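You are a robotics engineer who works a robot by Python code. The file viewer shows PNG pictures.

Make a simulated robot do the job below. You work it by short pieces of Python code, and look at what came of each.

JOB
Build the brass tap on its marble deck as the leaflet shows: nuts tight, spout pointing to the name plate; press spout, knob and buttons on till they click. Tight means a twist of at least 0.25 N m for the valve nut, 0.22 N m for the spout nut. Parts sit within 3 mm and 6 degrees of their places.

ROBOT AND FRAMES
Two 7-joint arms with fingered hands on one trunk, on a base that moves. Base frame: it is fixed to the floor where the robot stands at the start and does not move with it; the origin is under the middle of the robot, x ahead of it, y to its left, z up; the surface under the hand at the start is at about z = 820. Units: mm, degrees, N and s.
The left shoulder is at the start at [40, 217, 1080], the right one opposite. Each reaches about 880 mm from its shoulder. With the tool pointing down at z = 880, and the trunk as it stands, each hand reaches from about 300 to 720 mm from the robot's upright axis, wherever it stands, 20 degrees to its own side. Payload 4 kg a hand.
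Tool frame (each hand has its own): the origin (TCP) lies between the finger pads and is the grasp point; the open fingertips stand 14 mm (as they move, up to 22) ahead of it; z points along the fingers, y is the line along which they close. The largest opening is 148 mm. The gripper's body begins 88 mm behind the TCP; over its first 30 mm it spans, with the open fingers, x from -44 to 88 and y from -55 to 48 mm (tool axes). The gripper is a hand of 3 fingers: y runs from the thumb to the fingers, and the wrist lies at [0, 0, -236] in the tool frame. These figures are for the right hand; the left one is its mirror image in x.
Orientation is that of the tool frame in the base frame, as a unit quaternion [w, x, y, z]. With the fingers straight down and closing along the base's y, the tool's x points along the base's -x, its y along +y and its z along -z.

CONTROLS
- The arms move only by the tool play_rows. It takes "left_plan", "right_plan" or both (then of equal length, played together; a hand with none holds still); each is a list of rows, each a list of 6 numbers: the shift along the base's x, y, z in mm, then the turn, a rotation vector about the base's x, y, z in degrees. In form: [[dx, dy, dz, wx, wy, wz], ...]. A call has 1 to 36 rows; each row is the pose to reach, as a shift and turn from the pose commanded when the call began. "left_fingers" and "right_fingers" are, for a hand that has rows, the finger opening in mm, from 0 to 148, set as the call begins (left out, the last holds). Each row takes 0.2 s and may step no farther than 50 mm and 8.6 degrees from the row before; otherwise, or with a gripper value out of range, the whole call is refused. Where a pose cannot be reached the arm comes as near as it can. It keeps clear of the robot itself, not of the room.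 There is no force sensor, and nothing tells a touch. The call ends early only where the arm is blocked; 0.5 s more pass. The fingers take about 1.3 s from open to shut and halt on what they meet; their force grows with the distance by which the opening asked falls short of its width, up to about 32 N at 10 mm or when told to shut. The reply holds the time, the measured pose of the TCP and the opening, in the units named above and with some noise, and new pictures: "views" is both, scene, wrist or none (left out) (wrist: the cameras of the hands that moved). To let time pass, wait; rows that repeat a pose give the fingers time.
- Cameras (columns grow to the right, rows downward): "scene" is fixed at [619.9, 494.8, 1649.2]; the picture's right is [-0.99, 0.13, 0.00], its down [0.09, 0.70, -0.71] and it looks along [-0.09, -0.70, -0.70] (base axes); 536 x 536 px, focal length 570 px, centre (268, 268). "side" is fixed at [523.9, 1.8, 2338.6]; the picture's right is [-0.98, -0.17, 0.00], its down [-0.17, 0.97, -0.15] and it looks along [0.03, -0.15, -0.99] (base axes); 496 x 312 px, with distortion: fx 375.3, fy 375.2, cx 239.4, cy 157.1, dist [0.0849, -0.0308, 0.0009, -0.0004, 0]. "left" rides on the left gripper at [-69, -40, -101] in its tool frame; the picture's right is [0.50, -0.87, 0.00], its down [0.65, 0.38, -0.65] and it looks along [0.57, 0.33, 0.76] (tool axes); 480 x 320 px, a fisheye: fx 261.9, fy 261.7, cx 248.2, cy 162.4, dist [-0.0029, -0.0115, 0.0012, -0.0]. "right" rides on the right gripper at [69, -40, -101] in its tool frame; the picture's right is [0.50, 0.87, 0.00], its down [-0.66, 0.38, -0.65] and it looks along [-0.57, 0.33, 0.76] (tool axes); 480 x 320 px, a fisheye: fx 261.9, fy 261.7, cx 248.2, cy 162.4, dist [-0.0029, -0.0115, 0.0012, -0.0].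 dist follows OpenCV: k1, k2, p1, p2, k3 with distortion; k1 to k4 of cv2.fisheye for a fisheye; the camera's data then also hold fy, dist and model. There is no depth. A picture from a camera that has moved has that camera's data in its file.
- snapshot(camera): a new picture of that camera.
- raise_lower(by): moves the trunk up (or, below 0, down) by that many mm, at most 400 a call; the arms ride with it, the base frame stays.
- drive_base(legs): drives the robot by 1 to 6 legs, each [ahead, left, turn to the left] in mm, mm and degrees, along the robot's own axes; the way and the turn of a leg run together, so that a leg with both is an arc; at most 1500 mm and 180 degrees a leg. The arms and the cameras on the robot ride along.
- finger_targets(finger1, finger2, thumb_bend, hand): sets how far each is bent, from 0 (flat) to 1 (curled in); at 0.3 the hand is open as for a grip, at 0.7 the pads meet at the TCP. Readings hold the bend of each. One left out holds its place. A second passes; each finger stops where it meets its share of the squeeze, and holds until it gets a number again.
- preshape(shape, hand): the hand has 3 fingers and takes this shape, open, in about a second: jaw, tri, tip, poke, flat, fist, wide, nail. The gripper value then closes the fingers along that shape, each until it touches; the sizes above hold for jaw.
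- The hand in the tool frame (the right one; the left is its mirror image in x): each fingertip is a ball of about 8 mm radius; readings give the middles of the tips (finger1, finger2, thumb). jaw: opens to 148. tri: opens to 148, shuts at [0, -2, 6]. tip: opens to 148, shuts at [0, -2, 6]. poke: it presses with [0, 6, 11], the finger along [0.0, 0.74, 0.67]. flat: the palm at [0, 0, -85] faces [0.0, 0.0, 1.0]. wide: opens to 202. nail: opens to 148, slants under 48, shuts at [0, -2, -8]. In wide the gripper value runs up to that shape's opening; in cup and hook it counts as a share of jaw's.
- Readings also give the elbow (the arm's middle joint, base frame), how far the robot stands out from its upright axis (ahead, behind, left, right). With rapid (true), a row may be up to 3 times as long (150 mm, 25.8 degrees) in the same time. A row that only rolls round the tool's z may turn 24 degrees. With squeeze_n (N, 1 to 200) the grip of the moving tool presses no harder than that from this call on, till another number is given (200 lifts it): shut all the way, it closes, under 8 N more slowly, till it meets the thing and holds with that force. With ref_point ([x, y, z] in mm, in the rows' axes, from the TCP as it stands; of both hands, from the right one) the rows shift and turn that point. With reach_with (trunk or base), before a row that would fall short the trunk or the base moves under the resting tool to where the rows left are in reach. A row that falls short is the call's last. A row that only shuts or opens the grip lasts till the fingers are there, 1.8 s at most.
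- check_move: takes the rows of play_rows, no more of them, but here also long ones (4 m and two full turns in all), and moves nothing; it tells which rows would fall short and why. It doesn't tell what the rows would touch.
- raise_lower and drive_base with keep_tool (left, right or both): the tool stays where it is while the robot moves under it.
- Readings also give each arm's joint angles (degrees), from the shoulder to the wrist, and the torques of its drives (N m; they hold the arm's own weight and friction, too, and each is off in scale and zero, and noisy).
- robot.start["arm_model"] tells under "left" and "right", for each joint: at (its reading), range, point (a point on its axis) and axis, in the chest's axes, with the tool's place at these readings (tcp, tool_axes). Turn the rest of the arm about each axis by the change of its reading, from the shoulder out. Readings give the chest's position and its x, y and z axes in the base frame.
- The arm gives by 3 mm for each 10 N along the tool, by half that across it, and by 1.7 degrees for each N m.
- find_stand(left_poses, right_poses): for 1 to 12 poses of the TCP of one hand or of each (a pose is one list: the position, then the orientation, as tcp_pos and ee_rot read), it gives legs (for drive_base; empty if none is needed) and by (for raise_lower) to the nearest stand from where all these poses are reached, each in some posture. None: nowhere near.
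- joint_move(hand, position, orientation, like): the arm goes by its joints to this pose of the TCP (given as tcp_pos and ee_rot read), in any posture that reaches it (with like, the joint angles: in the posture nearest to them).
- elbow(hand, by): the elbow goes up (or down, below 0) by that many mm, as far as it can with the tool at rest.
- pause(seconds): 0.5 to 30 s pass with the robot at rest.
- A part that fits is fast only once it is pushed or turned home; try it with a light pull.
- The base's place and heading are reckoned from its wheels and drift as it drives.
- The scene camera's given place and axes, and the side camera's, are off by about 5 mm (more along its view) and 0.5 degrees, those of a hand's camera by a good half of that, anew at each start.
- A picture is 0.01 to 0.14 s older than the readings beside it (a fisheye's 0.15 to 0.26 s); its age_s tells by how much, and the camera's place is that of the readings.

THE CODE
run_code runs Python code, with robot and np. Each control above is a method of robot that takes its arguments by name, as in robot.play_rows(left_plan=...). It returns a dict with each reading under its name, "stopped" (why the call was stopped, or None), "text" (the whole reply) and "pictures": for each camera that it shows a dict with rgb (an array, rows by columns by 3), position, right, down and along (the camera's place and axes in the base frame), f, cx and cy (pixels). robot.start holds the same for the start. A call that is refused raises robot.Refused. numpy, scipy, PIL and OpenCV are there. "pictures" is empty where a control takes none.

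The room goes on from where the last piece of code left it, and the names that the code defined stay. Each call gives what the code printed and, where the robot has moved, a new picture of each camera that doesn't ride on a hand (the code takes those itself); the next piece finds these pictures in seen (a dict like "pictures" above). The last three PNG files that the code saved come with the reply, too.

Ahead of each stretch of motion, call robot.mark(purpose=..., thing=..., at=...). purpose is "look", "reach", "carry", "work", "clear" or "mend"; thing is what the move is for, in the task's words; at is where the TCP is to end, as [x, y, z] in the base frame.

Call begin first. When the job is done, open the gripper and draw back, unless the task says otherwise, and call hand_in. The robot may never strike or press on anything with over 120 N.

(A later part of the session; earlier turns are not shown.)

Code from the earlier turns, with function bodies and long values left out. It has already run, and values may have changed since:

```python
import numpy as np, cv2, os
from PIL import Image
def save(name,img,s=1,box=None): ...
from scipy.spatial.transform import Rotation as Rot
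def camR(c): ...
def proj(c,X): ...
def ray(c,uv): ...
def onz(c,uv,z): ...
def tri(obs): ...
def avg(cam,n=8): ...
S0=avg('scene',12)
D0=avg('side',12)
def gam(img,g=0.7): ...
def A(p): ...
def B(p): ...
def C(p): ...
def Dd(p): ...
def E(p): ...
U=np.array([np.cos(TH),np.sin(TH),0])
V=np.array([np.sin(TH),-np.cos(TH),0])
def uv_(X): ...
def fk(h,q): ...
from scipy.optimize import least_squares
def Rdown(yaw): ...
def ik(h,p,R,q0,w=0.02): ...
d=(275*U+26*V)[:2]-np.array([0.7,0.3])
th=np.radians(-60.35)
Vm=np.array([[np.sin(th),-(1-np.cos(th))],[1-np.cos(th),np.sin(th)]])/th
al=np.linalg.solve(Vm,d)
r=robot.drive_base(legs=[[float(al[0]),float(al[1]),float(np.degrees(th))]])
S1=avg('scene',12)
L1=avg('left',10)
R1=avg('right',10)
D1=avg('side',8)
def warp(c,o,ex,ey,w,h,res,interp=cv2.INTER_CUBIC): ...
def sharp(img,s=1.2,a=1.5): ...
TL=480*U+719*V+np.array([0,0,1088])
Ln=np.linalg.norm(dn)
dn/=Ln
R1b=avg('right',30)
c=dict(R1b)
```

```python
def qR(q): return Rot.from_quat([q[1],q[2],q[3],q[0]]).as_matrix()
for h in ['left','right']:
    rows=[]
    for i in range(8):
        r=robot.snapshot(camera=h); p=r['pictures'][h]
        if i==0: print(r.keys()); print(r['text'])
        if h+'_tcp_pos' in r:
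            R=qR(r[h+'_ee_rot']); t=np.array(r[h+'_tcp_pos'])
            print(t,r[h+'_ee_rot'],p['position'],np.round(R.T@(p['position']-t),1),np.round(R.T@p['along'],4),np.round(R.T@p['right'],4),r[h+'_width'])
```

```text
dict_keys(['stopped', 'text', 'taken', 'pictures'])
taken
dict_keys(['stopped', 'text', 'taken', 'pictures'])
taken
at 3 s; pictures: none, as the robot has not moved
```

```python
def nomcam(h):
    s=1 if h=='right' else -1
    st=0.6529; ct=np.sqrt(1-st*st); c30=np.cos(np.pi/6)
    al=np.array([-s*c30*st,0.5*st,ct]); ri=np.array([0.5,s*c30,0]); dn=np.cross(al,ri)
    return np.array([s*69.28,-40,-101.]),np.array([ri,dn,al])
NOM={h:nomcam(h) for h in ['left','right']}
print(NOM)
def tool_from_cam(h,c):
    t,Rc=NOM[h]; R=camR(c).T@Rc
    return np.array(c['position'])-R@t,R
for h in ['left','right']:
    rows=[]
    for i in range(20):
        p=robot.snapshot(camera=h)['pictures'][h]
        t,R=tool_from_cam(h,p); rows.append(np.r_[t,np.degrees(Rot.from_matrix(R@Rdown(-59.6).T).as_rotvec())])
    rows=np.array(rows); print(h,rows.mean(0).round(2),rows.std(0).round(2)); print(rows[:4].round(2))
from PIL import ImageDraw
def toolcam(h,c):
    q=dict(c); t,Rc=NOM[h]; q['position']=t; q['right'],q['down'],q['along']=Rc; return q
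def sphere_outline(c,X,r,n=60):
    X=np.array(X,float); d=X-c['position']; L=np.linalg.norm(d); d/=L
    a=np.cross(d,[0.3,0.2,1]); a/=np.linalg.norm(a); b=np.cross(d,a)
    th=np.linspace(0,2*np.pi,n); rr=r*np.sqrt(1-(r/L)**2)
    return X-d*r*r/L+rr*(np.cos(th)[:,None]*a+np.sin(th)[:,None]*b)
def circ(X,r,n=72,ax=None):
    th=np.linspace(0,2*np.pi,n)
    if ax is None: a=np.array([1.,0,0]); b=np.array([0,1.,0])
    else:
        ax=np.array(ax,float)/np.linalg.norm(ax); a=np.cross(ax,[0.1,1,0.03]); a/=np.linalg.norm(a); b=np.cross(ax,a)
    return np.array(X)+r*(np.cos(th)[:,None]*a+np.sin(th)[:,None]*b)
def show(name,c,curves=(),box=None,s=3,g=0.7,pts=(),sh=0,grid=0):
    img=c['rgb']
    if sh: img=sharp(img,1.2,sh)
    im=Image.fromarray(gam(img,g).astype(np.uint8))
    if box is None: box=(0,0,im.width,im.height)
    box=tuple(int(b) for b in box)
    im=im.crop(box); im=im.resize((int(im.width*s),int(im.height*s)),Image.BICUBIC)
    dr=ImageDraw.Draw(im); o=np.array(box[:2])
    cols=['cyan','magenta','red','lime','yellow','white']
    for i,cv_ in enumerate(curves):
        uv=(proj(c,cv_)-o)*s
        for p in uv: dr.rectangle([p[0]-.7,p[1]-.7,p[0]+.7,p[1]+.7],fill=cols[i%6])
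    for p in pts:
        p=(proj(c,p)-o)*s; dr.line([p[0]-6,p[1],p[0]+6,p[1]],fill='cyan'); dr.line([p[0],p[1]-6,p[0],p[1]+6],fill='cyan')
    if name: im.save(name)
    return im
for h,c,n in [('left',L1,'a.png'),('right',R1,'b.png')]:
    tc=toolcam(h,c)
    tips=robot.start[h+'_fingertips']
    show(n,tc,[sphere_outline(tc,t,8) for t in tips])
```

```text
{'left': (array([ -69.28,  -40.  , -101.  ]), array([[ 0.5       , -0.8660254 ,  0.        ],
       [ 0.65596585,  0.37872206, -0.6529    ],
       [ 0.56542799,  0.32645   ,  0.75744412]])), 'right': (array([  69.28,  -40.  , -101.  ]), array([[ 0.5       ,  0.8660254 ,  0.        ],
       [-0.65596585,  0.37872206, -0.6529    ],
       [-0.56542799,  0.32645   ,  0.75744412]]))}
left [ 7.60900e+02 -2.13040e+02  1.04703e+03  9.00000e-02  5.00000e-02
  5.00000e-02] [0. 0. 0. 0. 0. 0.]
[[ 7.60900e+02 -2.13040e+02  1.04703e+03  9.00000e-02  5.00000e-02
   5.00000e-02]
 [ 7.60900e+02 -2.13040e+02  1.04703e+03  9.00000e-02  5.00000e-02
   5.00000e-02]
 [ 7.60900e+02 -2.13040e+02  1.04703e+03  9.00000e-02  5.00000e-02
   5.00000e-02]
 [ 7.60900e+02 -2.13040e+02  1.04703e+03  9.00000e-02  5.00000e-02
   5.00000e-02]]
right [ 3.55440e+02 -3.96170e+02  1.02807e+03  5.00000e-02 -0.00000e+00
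 -4.00000e-02] [0. 0. 0. 0. 0. 0.]
[[ 3.55440e+02 -3.96170e+02  1.02807e+03  5.00000e-02 -0.00000e+00
  -4.00000e-02]
 [ 3.55440e+02 -3.96170e+02  1.02807e+03  5.00000e-02 -0.00000e+00
  -4.00000e-02]
 [ 3.55440e+02 -3.96170e+02  1.02807e+03  5.00000e-02 -0.00000e+00
  -4.00000e-02]
 [ 3.55440e+02 -3.96170e+02  1.02807e+03  5.00000e-02 -0.00000e+00
  -4.00000e-02]]
at 3 s; pictures: a.png, b.png
```

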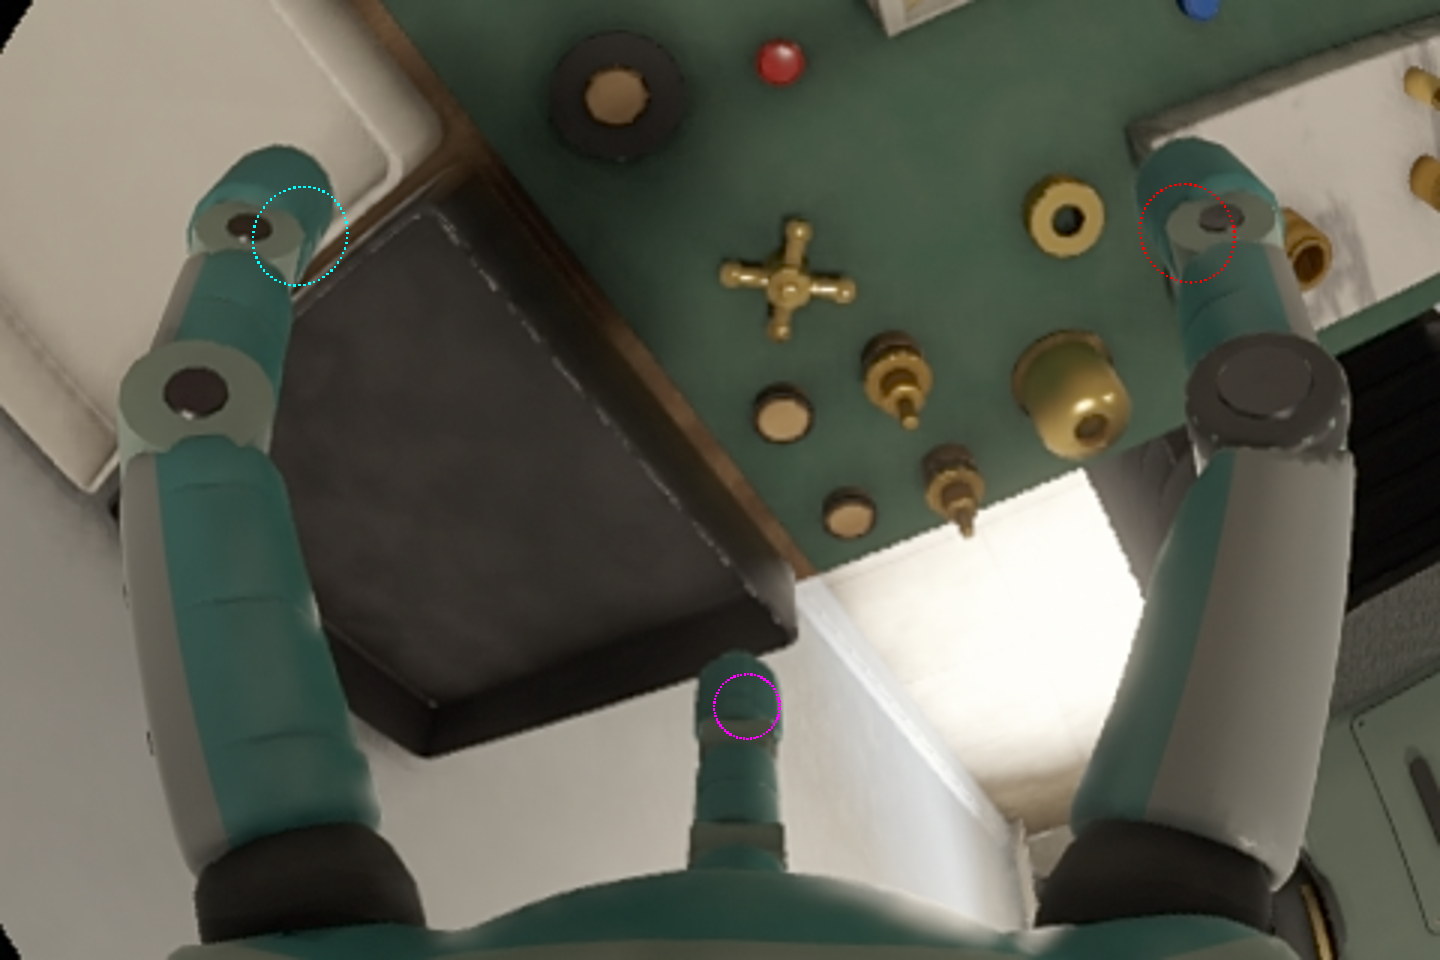

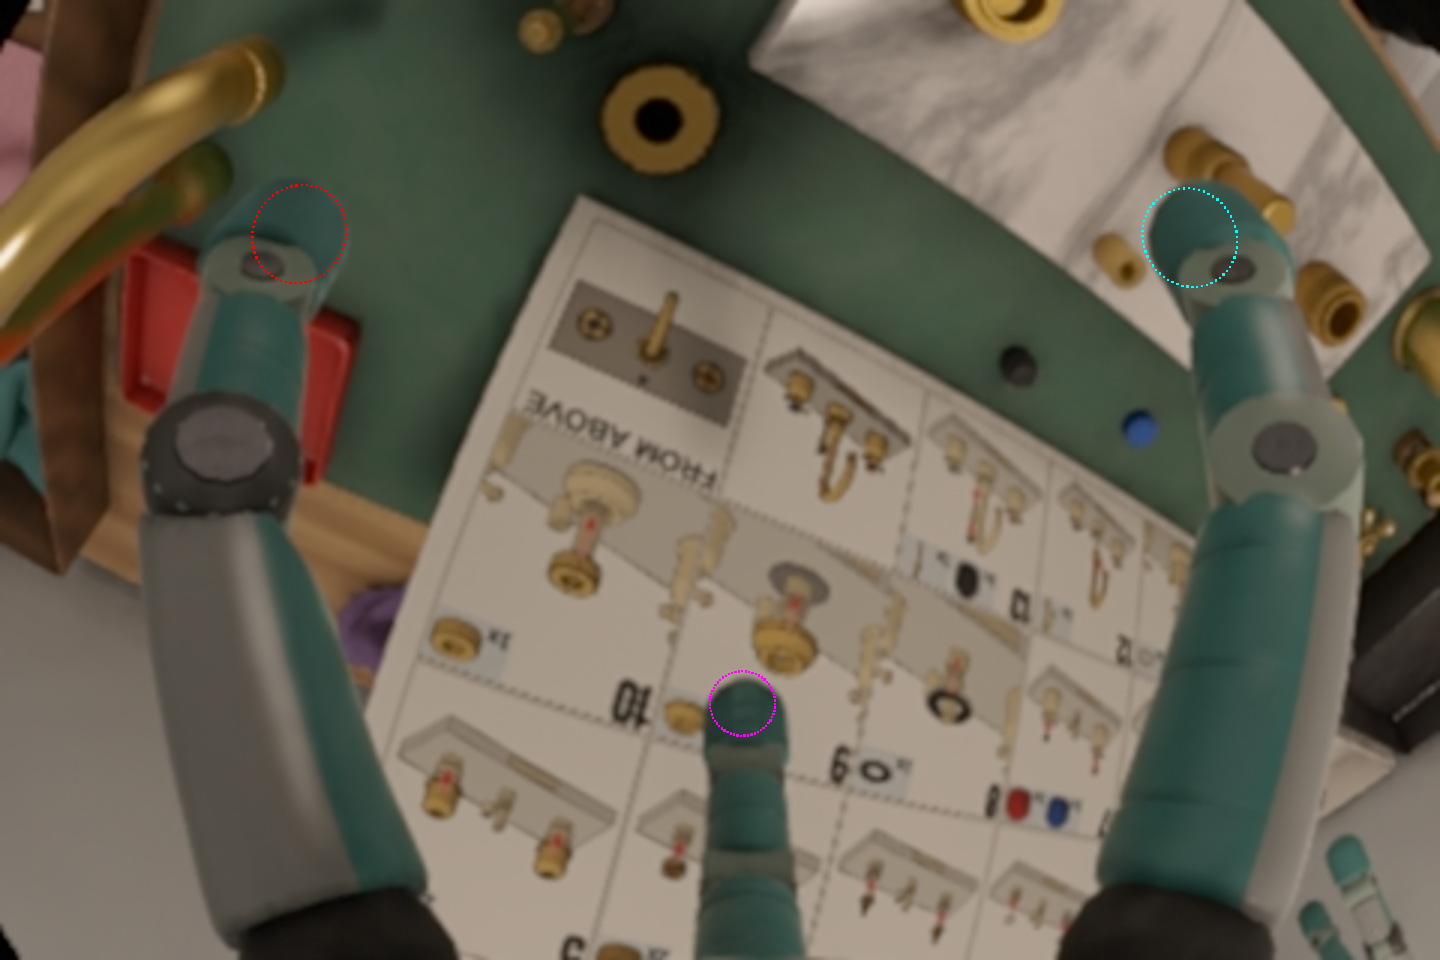

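```python
tc=toolcam('right',R1)
for nm,px in [('distal',(262,264)),('mid',(225,444)),('base',(335,1000))]:
    d=ray(tc,np.array(px)/3); o=tc['position']
    print(nm,[np.round(o+d*(x-o[0])/d[0],1) for x in (9,11,13)])
WT=np.array([V,U,[0,0,1.]])   # base -> table frame (x ahead = v, y left = u)
def toT(c):
    q=dict(c); q['position']=WT@np.array(c['position'],float)
    for k in ['right','down','along']: q[k]=WT@np.array(c[k],float)
    return q
sS,sD,sL,sR,sS0=toT(S1),toT(D1),toT(L1),toT(R1),toT(S0)
# tray corners
print('black front right top',tri([(sS0,(400/2.5,1118/2.5)),(sL,(795/3,635/3)),(toT(D0),(553/3,665/3))]))
print('black back right top',tri([(sS0,(185/2.5,807/2.5)),(sL,(428/3,208/3)),(toT(D0),(487/3,455/3))]))
print('white front right top',tri([(sS0,(178/2.5,785/2.5)),(sL,(395/3,172/3)),(toT(D0),(481/3,435/3))]))
for k,ps,pl in [('O1',A((665,902)),(783,418)),('O2',A((833,1128)),(849,517)),('black',A((412,427)),(617,97)),('red',A((658,380)),(781,62)),('nutL',A((1141,497)),(1067,219)),('valve1',A((860,678)),(910,420)),('handleB',A((663,626)),(790,290))]:
    print(k,tri([(sS0,ps),(sL,np.array(pl)/3)]))
show('a.png',sL,box=(230,60,390,190),s=9,sh=1)
```

```text
distal [array([  9. , -77.1, -17.8]), array([ 11. , -75.9, -20.6]), array([ 13. , -74.6, -23.3])]
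mid [array([  9. , -64.8, -48.2]), array([ 11., -64., -50.]), array([ 13. , -63.2, -51.7])]
base [array([  9. , -37.9, -93.5]), array([ 11. , -37.9, -93.7]), array([ 13., -38., -94.])]
black front right top (array([306.83397041, 662.54266093, 864.57739121]), [array([-2.62, -0.89]), array([ 1.19, -0.85]), array([0.3 , 0.68])])
black back right top (array([602.47349694, 663.20400144, 869.69645975]), [array([-0.54, -0.58]), array([6.81, 0.13]), array([-1.68, -0.64])])
white front right top (array([624.52586911, 660.73588573, 874.6181931 ]), [array([-2.22, -1.76]), array([ 6.66, -2.03]), array([-1.08,  0.43])])
O1 (array([425.7185744 , 607.05711629, 835.33833154]), [array([-1.5 ,  0.32]), array([ 1.69, -0.23])])
O2 (array([348.60855376, 606.50864268, 834.88656223]), [array([-1.41,  0.41]), array([ 1.39, -0.17])])
black (array([597.25807559, 588.05515109, 837.59918973]), [array([-2.09,  0.07]), array([ 3.19, -0.43])])
red (array([576.67482195, 526.19622353, 831.0157239 ]), [array([-1.98,  0.48]), array([ 3.18, -0.44])])
nutL (array([460.92591893, 444.79701334, 832.44603848]), [array([-1.13,  0.71]), array([ 1.74, -0.2 ])])
valve1 (array([425.07438591, 547.34290563, 876.01890737]), [array([-1.2 ,  0.44]), array([ 1.59, -0.18])])
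handleB (array([490.95344869, 569.53169631, 845.88383902]), [array([-1.61,  0.36]), array([ 2.2 , -0.29])])
at 3 s; pictures: a.png
```

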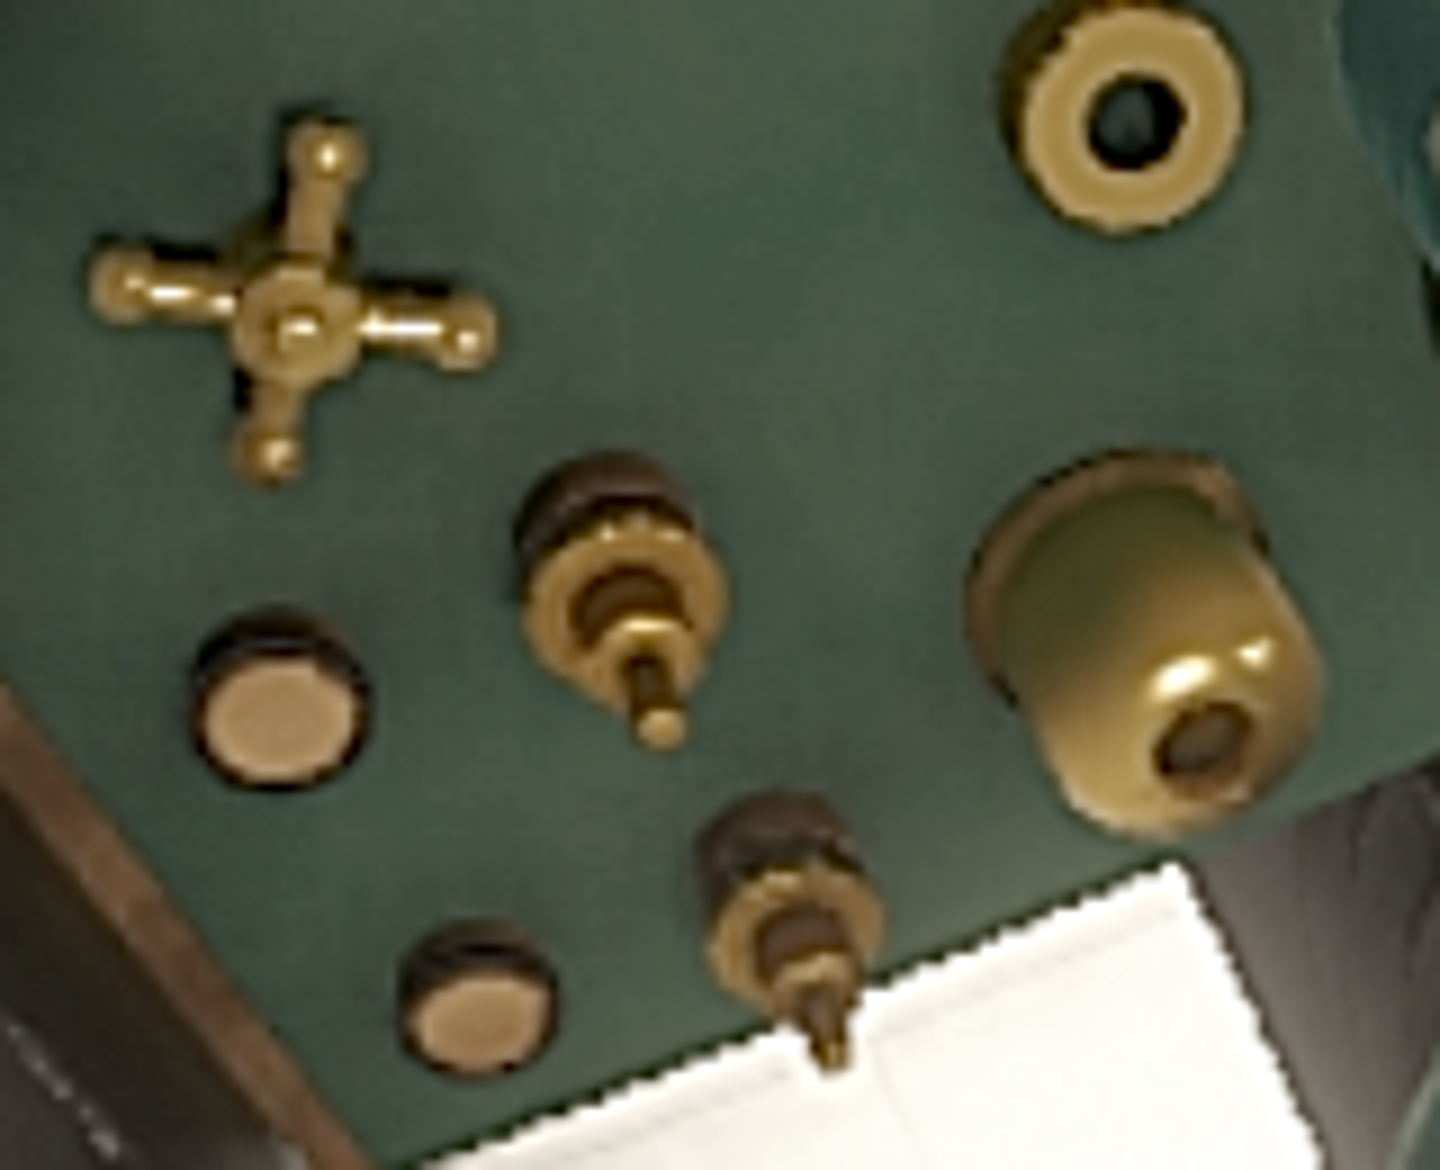

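```python
from scipy.spatial.transform import Slerp
VIEWS={}; LOG=[]; LAST={}
def view(h,name=None,n=6):
    c=avg(h,n); c=toT(c)
    if h in ('left','right'):
        t,R=tool_from_cam(h,c); c['tp']=t; c['tR']=R
    c['cam']=h
    if name: VIEWS[name]=c
    return c
for nm,h,c in [('L1','left',sL),('R1','right',sR)]:
    c['tp'],c['tR']=tool_from_cam(h,c); c['cam']=h; VIEWS[nm]=c
sS['cam']='scene'; sS0['cam']='scene'; VIEWS['S1']=sS; VIEWS['S0']=sS0
CMD={'left':(sL['tp'].copy(),Rdown(0.65)),'right':(sR['tp'].copy(),Rdown(0.65))}
def yaw_of(R): return np.degrees(np.arctan2(-R[0,1],R[1,1]))
def meas(r,h): return WT@np.array(r[h+'_tcp_pos']), WT@qR(r[h+'_ee_rot'])
def blend(pts,rad):
    pts=[np.array(p,float) for p in pts]; out=[pts[0]]
    for i in range(1,len(pts)-1):
        a,b,c=pts[i-1],pts[i],pts[i+1]; la=np.linalg.norm(b-a); lc=np.linalg.norm(c-b)
        rr=rad[i-1] if hasattr(rad,'__len__') else rad
        ra=min(rr,la*(0.5 if i>1 else 0.9)); rc=min(rr,lc*(0.5 if i<len(pts)-2 else 0.9))
        p0=b+(a-b)/max(la,1e-9)*ra; p2=b+(c-b)/max(lc,1e-9)*rc
        for t in np.linspace(0,1,12): out.append((1-t)**2*p0+2*t*(1-t)*b+t*t*p2)
    out.append(pts[-1]); return np.array(out)
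def plan(h,pts,R=None,v=40,rad=30,rs=(0,1),n=None,dyaw=None,w=7.5):
    p0,R0=CMD[h]; path=blend([p0]+list(pts),rad)
    s=np.r_[0,np.cumsum(np.linalg.norm(np.diff(path,axis=0),axis=1))]; Lp=s[-1]
    if dyaw is not None: rv=np.array([0,0,np.radians(dyaw)])
    else: rv=np.zeros(3) if R is None else Rot.from_matrix(R@R0.T).as_rotvec()
    k=n or 1
    while True:
        t=np.arange(k+1)/k
        a=min(0.5,2.0/k)  # ramp share
        f=np.where(t<a,t*t/(2*a),np.where(t>1-a,(1-a)-(1-t)**2/(2*a),t-a/2))/(1-a)
        g=np.clip((f-rs[0])/(rs[1]-rs[0]),0,1)
        if np.diff(f).max()*Lp<=v+1e-6 and np.diff(g).max()*np.degrees(np.linalg.norm(rv))<=w+1e-6: break
        k+=1
    P=np.stack([np.interp(f*Lp,s,path[:,j]) for j in range(3)],1)
    return [(P[i]-p0,rv*g[i]) for i in range(1,k+1)]
def rows_of(pl): return [[float(x) for x in np.r_[WT.T@dp,np.degrees(WT.T@rv)]] for dp,rv in pl]
def play(quiet=False,**kw):
    args={}; pls={h:kw.pop(h) for h in ['left','right'] if h in kw}
    N=max(len(p) for p in pls.values())
    for h,pl in pls.items(): args[h+'_plan']=rows_of(list(pl)+[pl[-1]]*(N-len(pl)))
    r=robot.play_rows(**args,**kw)
    for h,pl in pls.items():
        p0,R0=CMD[h]; CMD[h]=(p0+pl[-1][0],Rot.from_rotvec(pl[-1][1]).as_matrix()@R0)
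        if not quiet: report(r,h)
    LOG.append(r); LAST['r']=r
    if r['stopped']: print('STOPPED',r['stopped']); print(r['text'])
    return r
def report(r,h):
    p,R=meas(r,h); e=np.degrees(Rot.from_matrix(R@CMD[h][1].T).as_rotvec())
    print(f"t={r['time']} {h} p={p.round(1)} err={(p-CMD[h][0]).round(1)} yaw={yaw_of(R):.1f} rerr={e.round(2)} w={r[h+'_width']} q={r[h+'_joint angles']}\n   tips={r[h+'_fingertips']} tq={r[h+'_joint torques']}")
def mark(purpose,thing,at): robot.mark(purpose=purpose,thing=thing,at=[float(round(x,1)) for x in WT.T@np.array(at,float)])
np.set_printoptions(suppress=True,precision=3,linewidth=160)
tgt=np.array([425.5,606,925])
mark('reach','valve seal ring',[425.5,606,833])
r=play(left=plan('left',[tgt],Rdown(20)),left_fingers=48)
c=view('left','L2'); print(c['tp'],yaw_of(c['tR']))
tc=toolcam('left',c)
show('a.png',c)
```

```text
t=5.9 left p=[426.4 605.3 925.1] err=[ 0.9 -0.7  0.1] yaw=20.0 rerr=[-0.07  0.09  0.01] w=46.9 q=[103.3, 64.7, -90.4, 119.1, -120.4, 120.1, -56.6]
   tips=[[-26.7, 16.3, 6.2], [27.3, 16.3, 6.2], [0.1, -33.2, 5.9]] tq=[12.52, -3.07, 7.94, -1.08, -0.01, 0.15, 0.2]
[425.451 606.338 925.841] 19.959526439499268
at 6 s; pictures: scene, side, a.png
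```

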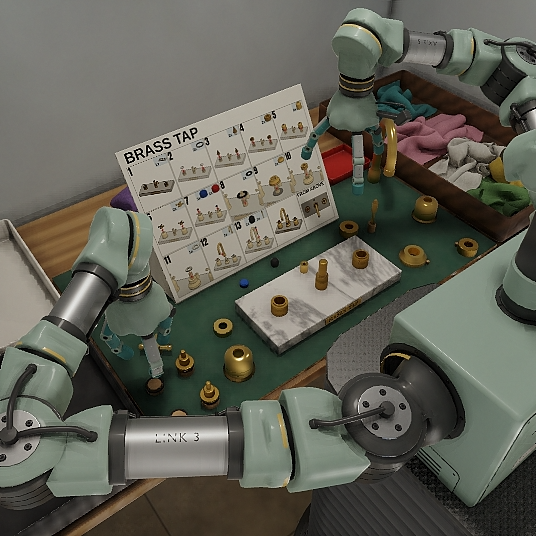

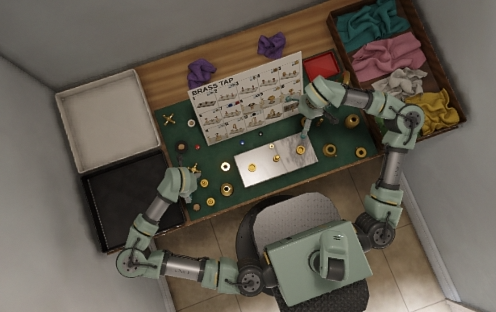

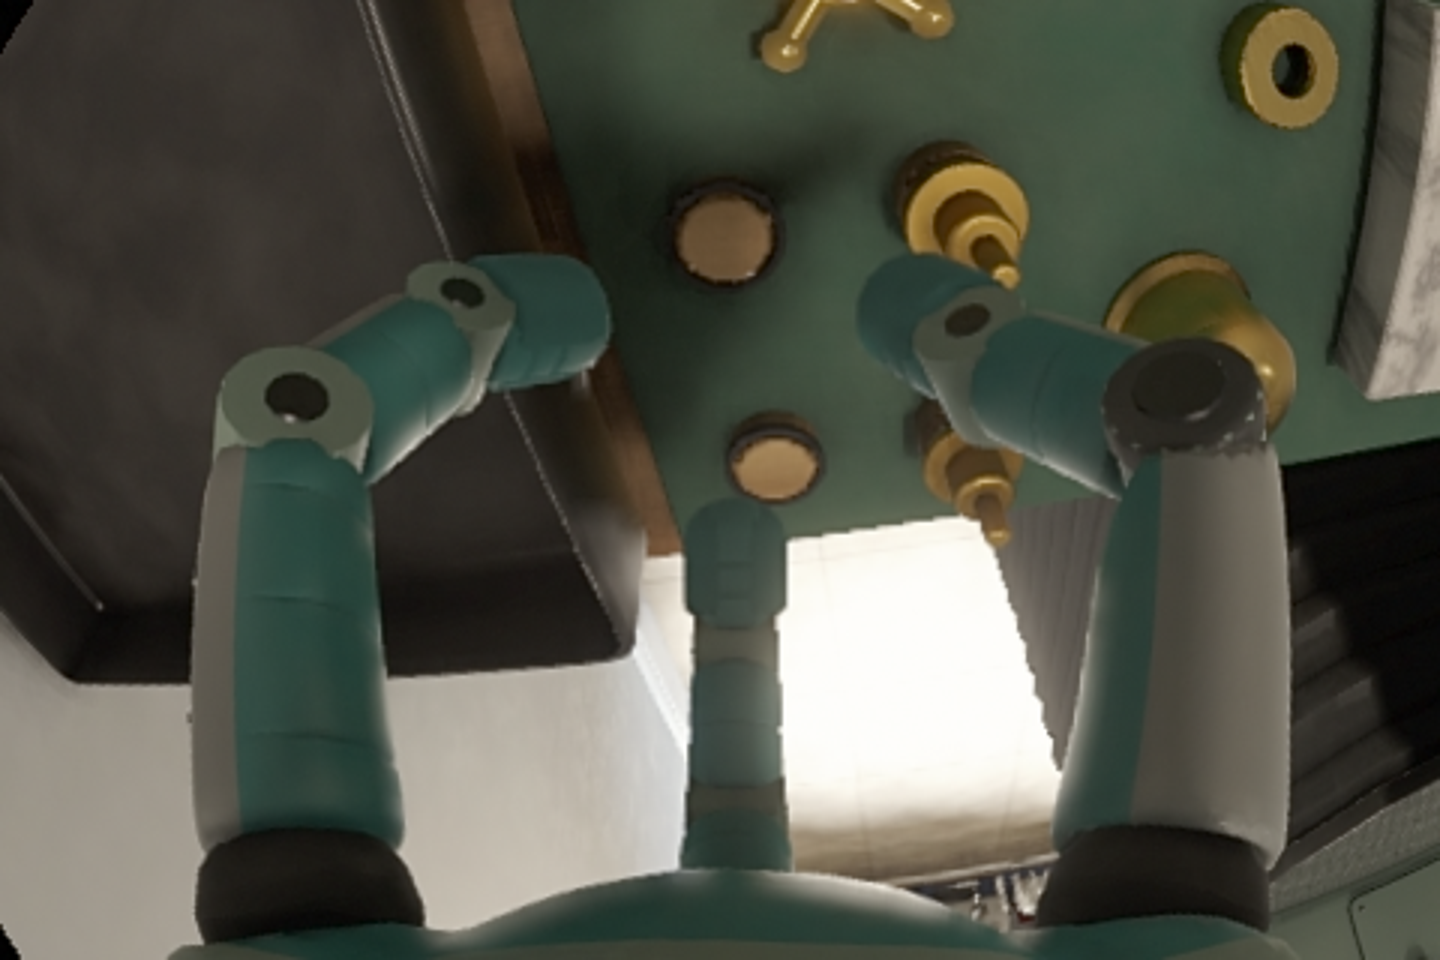

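```python
from scipy.ndimage import map_coordinates, gaussian_filter1d
CAL={'left':np.zeros(6),'right':np.zeros(6),'scene':np.zeros(6),'side':np.zeros(6)}
def cal(c,d=None,dv=None):
    if isinstance(c,str): c=VIEWS[c]
    if d is None: d=CAL[c['cam']]
    R=camR(c); q=dict(c)
    pos=np.array(c['position'])+R.T@d[:3]; R2=Rot.from_rotvec(np.radians(d[3:])).as_matrix()@R
    if dv is not None:
        pos=pos+dv[:3]; R2=R2@Rot.from_rotvec(np.radians(dv[3:])).as_matrix()
    q['position']=pos; q['right'],q['down'],q['along']=R2; return q
def rays(c,uv):
    uv=np.atleast_2d(np.asarray(uv,float)); fx=c['f']; fy=c.get('fy',fx)
    if c.get('model')=='radial': return np.array([ray(c,p) for p in uv])
    u=(uv[:,0]-c['cx'])/fx; v=(uv[:,1]-c['cy'])/fy
    if c.get('model')=='fisheye':
        td=np.maximum(np.hypot(u,v),1e-9); th=td; k=c['dist']
        for _ in range(6): th=td/(1+k[0]*th**2+k[1]*th**4+k[2]*th**6+k[3]*th**8)
        d=np.stack([u/td*np.sin(th),v/td*np.sin(th),np.cos(th)],1)
    else: d=np.stack([u,v,np.ones_like(u)],1)
    d=d@camR(c); return d/np.linalg.norm(d,axis=1,keepdims=True)
def cres(c,uv,X,r):
    d=rays(c,uv); o=np.array(c['position']); Pp=o+d*((X[2]-o[2])/d[:,2:3])
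    e=Pp-X[:3]; e/=np.linalg.norm(e,axis=1,keepdims=True); t=np.stack([-e[:,1],e[:,0],0*e[:,0]],1)
    Q=X[:3]+r*e; a=proj(c,Q); tt=proj(c,Q+0.1*t)-a; nn=np.stack([tt[:,1],-tt[:,0]],1); nn/=np.linalg.norm(nn,axis=1,keepdims=True)
    sg=np.sign(((proj(c,Q+0.1*e)-a)*nn).sum(1))
    return ((uv-a)*nn).sum(1)*sg
CH={'lum':[.33,.34,.33],'R':[1,0,0],'RG':[1,-1,0],'RB':[1,0,-1],'B':[0,0,1],'G':[0,1,0],'BG':[0,-1,1],'BR':[-1,0,1],'GR':[-1,1,0]}
def edges(c,X,r,ch='R',pol=-1,sr=3,arc=None,n=48,thr=4):
    # pol -1: channel falls going outward. arc: degrees, 0 = side facing the camera
    X=np.array(X,float); o=np.array(c['position']); a0=np.arctan2(o[1]-X[1],o[0]-X[0])
    th=np.linspace(-180,180,n,endpoint=False)
    if arc is not None:
        arcs=arc if hasattr(arc[0],'__len__') else [arc]
        th=np.array([t for t in th if any((t-lo)%360<=hi-lo for lo,hi in arcs)])
    th=np.radians(th)+a0; e=np.stack([np.cos(th),np.sin(th),0*th],1); t=np.stack([-e[:,1],e[:,0],0*th],1)
    Q=X[:3]+r*e; a=proj(c,Q); tt=proj(c,Q+0.1*t)-a; tt/=np.linalg.norm(tt,axis=1,keepdims=True); nn=np.stack([tt[:,1],-tt[:,0]],1)
    nn*=np.sign(((proj(c,Q+0.1*e)-a)*nn).sum(1))[:,None]
    img=np.asarray(c['rgb'],float)@np.array(CH[ch] if isinstance(ch,str) else ch,float)
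    s=np.arange(-sr-2,sr+2.01,0.1); out=[]
    for i in range(len(th)):
        if not(3<a[i,0]<img.shape[1]-3 and 3<a[i,1]<img.shape[0]-3): continue
        pr=0
        for k in (-0.7,0,0.7):
            p=a[i]+s[:,None]*nn[i]+k*tt[i]-0.5
            pr=pr+map_coordinates(img,[p[:,1],p[:,0]],order=1,mode='nearest')/3
        g=gaussian_filter1d(pr,6,order=1)*10; g=np.abs(g) if pol==0 else g*pol
        m=np.abs(s)<=sr; j=np.argmax(np.where(m,g,-1e9))
        if g[j]>thr and abs(s[j])<sr-0.05: out.append(a[i]+s[j]*nn[i])
    return np.array(out).reshape(-1,2)
def fitc(c,X,r,fixr=False,fixz=True,sr=4,it=3,**kw):
    X=np.array(X,float)[:3].copy()
    for k in range(it):
        uv=edges(c,X,r,sr=sr if k==0 else min(sr,2),**kw)
        if len(uv)<5: return X,r,uv,9
        def f(p): return cres(c,uv,np.array([p[0],p[1],X[2] if fixz else p[2]]),r if fixr else p[3])
        s=least_squares(lambda p:np.r_[f(p),1e-4*(p-np.r_[X,r])],np.r_[X,r],loss='soft_l1',f_scale=0.3)
        res=f(s.x); X=np.array([s.x[0],s.x[1],X[2] if fixz else s.x[2]]); r=r if fixr else s.x[3]
    ok=np.abs(res)<0.8
    return X,r,uv[ok],float(np.sqrt(np.mean(res[ok]**2))) if ok.any() else 9
OBS={}; CIRC={}; THUMBS=[]
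def add(vn,name,px=None,z=None,r=None,**kw):
    c=cal(vn)
    if name in CIRC:
        X=CIRC[name][:3].copy(); r=r or CIRC[name][3]
        if z is not None: X[2]=z
        z=X[2]
    if px is not None: X=onz(c,px,z)
    X,r,uv,e=fitc(c,X,r,**kw)
    if len(uv)>=5:
        OBS[(vn,name)]=uv
        if name not in CIRC: CIRC[name]=np.r_[X,r]
    print(vn,name,X.round(2),round(r,2),len(uv),round(e,2))
    thumb(c,X,r,uv,vn+' '+name)
    return X,r
def thumb(c,X,r,uv,label,size=250):
    a=proj(c,circ(X,r)); m=a.mean(0); hw=int(max(np.abs(a-m).max()*1.5,9)); box=(int(m[0])-hw,int(m[1])-hw,int(m[0])+hw,int(m[1])+hw); s=size/(2*hw)
    im=show(None,c,box=box,s=s); dr=ImageDraw.Draw(im)
    for p in (uv-np.array(box[:2]))*s: dr.rectangle([p[0]-1,p[1]-1,p[0]+1,p[1]+1],fill='cyan')
    dr.text((2,2),label,fill='white'); THUMBS.append(im)
def sheet(name,cols=6):
    if not THUMBS: return
    w=max(t.width for t in THUMBS); hh=max(t.height for t in THUMBS); cols=min(cols,len(THUMBS))
    im=Image.new('RGB',(w*cols,hh*((len(THUMBS)+cols-1)//cols)))
    for i,t in enumerate(THUMBS): im.paste(t,(i%cols*w,i//cols*hh))
    im.save(name); THUMBS.clear()
t3=lambda p:np.array(p)/3
add('L2','O1peg',t3((726,238)),835,12.5); add('L2','O2peg',t3((775,467)),835,12.5)
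add('L2','nutL',t3((1289,67)),833,18,ch='RG'); add('L2','nutLh',t3((1292,70)),833,8,pol=1)
add('L2','v1fl',t3((966,215)),846,15,arc=(-120,120))
add('L1','O1peg',t3((783,418))); add('L1','O2peg',t3((849,517))); add('L1','nutL',t3((1067,219))); add('L1','nutLh',t3((1068,220)),pol=1)
add('L1','v1fl',t3((898,382)),arc=(-120,120)); add('L1','blackpeg',t3((617,97)),836,13); add('L1','red',t3((781,62)),830,9,ch='RG')
add('S0','O1peg',A((665,902))); add('S0','O2peg',A((833,1128))); add('S0','nutL',A((1141,497))); add('S0','nutLh',A((1141,497)),pol=1,sr=2)
add('S0','blackpeg',A((412,427))); add('S0','red',A((658,380)),ch='R',sr=2); add('S0','v1fl',A((873,756)),arc=(-120,120),sr=2)
sheet('a.png')
```

```text
L2 O1peg [425.55 611.19 835.  ] 11.81 47 0.43
L2 O2peg [346.22 610.07 835.  ] 12.04 47 0.3
L2 nutL [463.28 445.38 833.  ] 18.42 46 0.24
L2 nutLh [462.88 444.49 833.  ] 8.37 44 0.08
L2 v1fl [426.15 549.43 846.  ] 15.73 28 0.09
L1 O1peg [424.92 610.03 835.  ] 11.89 48 0.11
L1 O2peg [346.56 609.08 835.  ] 11.6 48 0.19
L1 nutL [461.28 446.94 833.  ] 17.74 48 0.19
L1 nutLh [460.88 447.22 833.  ] 8.02 48 0.08
L1 v1fl [425.46 549.54 846.  ] 15.57 33 0.2
L1 blackpeg [598.74 592.35 836.  ] 11.31 48 0.23
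L1 red [577.61 530.02 830.  ] 9.02 48 0.16
S0 O1peg [425.05 605.25 835.  ] 11.62 48 0.16
S0 O2peg [346.76 605.46 835.  ] 11.75 48 0.2
S0 nutL [460.59 442.47 833.  ] 17.62 48 0.28
S0 nutLh [461.16 442.28 833.  ] 7.82 48 0.09
S0 blackpeg [596.35 584.14 836.  ] 11.2 48 0.22
S0 red [575.52 522.51 830.  ] 8.7 48 0.18
S0 v1fl [424.59 545.04 846.  ] 15.31 33 0.11
at 6 s; pictures: a.png
```

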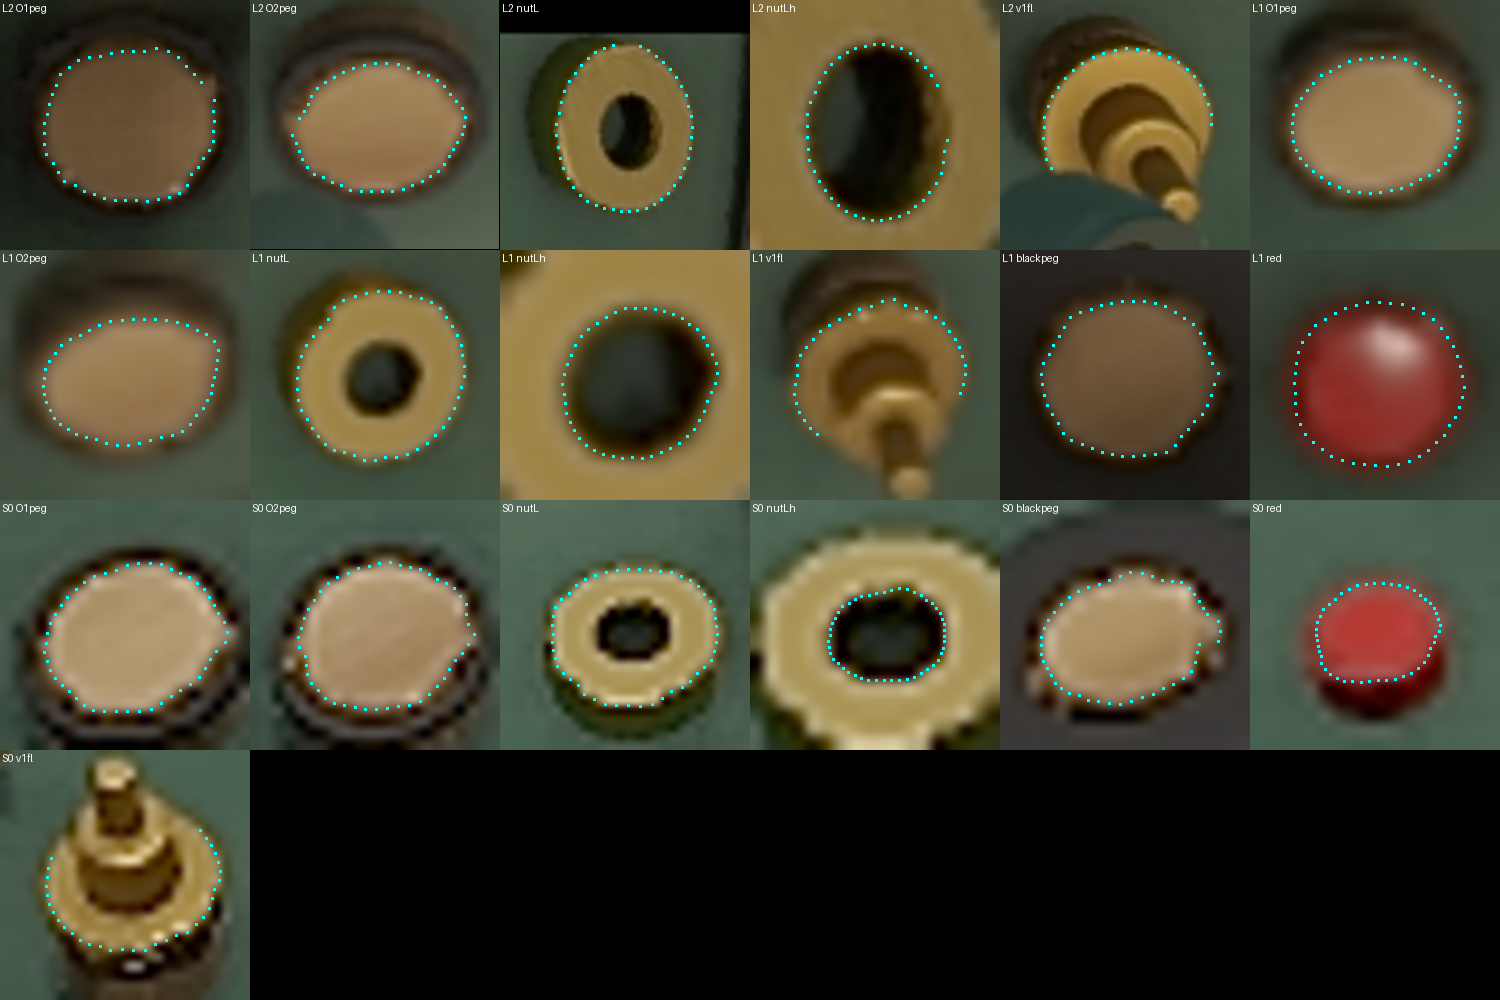

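```python
add('R1','nutB',t3((660,120)),840,21); add('R1','nutBh',t3((659,120)),840,8.5,pol=1)
add('S1','nutB',(349.3,227),sr=2,arc=(60,300)); add('S1','nutBh',(349.3,227),pol=1,sr=2)
add('S0','blue',A((1289,190)),830,8.8,ch='B',sr=2)
sheet('a.png')
PTO={}; PTS={}
def addp(vn,name,px): PTO[(vn,name)]=np.array(px,float)
show('b.png',VIEWS['R1'],box=(170,0,480,160),s=5,sh=1)
ims=[show(None,VIEWS[v],box=b,s=6) for v,b in [('R1',(40,50,130,180)),('R1',(370,50,460,180)),('L1',(30,40,120,170)),('L1',(370,40,460,170))]]
im=Image.new('RGB',(540*4,780))
for i,t in enumerate(ims): im.paste(t,(540*i,0))
im.resize((1620,585)).save('c.png')
```

```text
R1 nutB [528.68  80.9  840.  ] 20.77 48 0.28
R1 nutBh [528.95  80.63 840.  ] 9.04 48 0.1
S1 nutB [519.17  71.59 840.  ] 20.29 33 0.08
S1 nutBh [519.54  71.17 840.  ] 8.64 48 0.14
S0 blue [529.47 345.33 830.  ] 8.05 48 0.37
at 6 s; pictures: a.png, b.png, c.png
```

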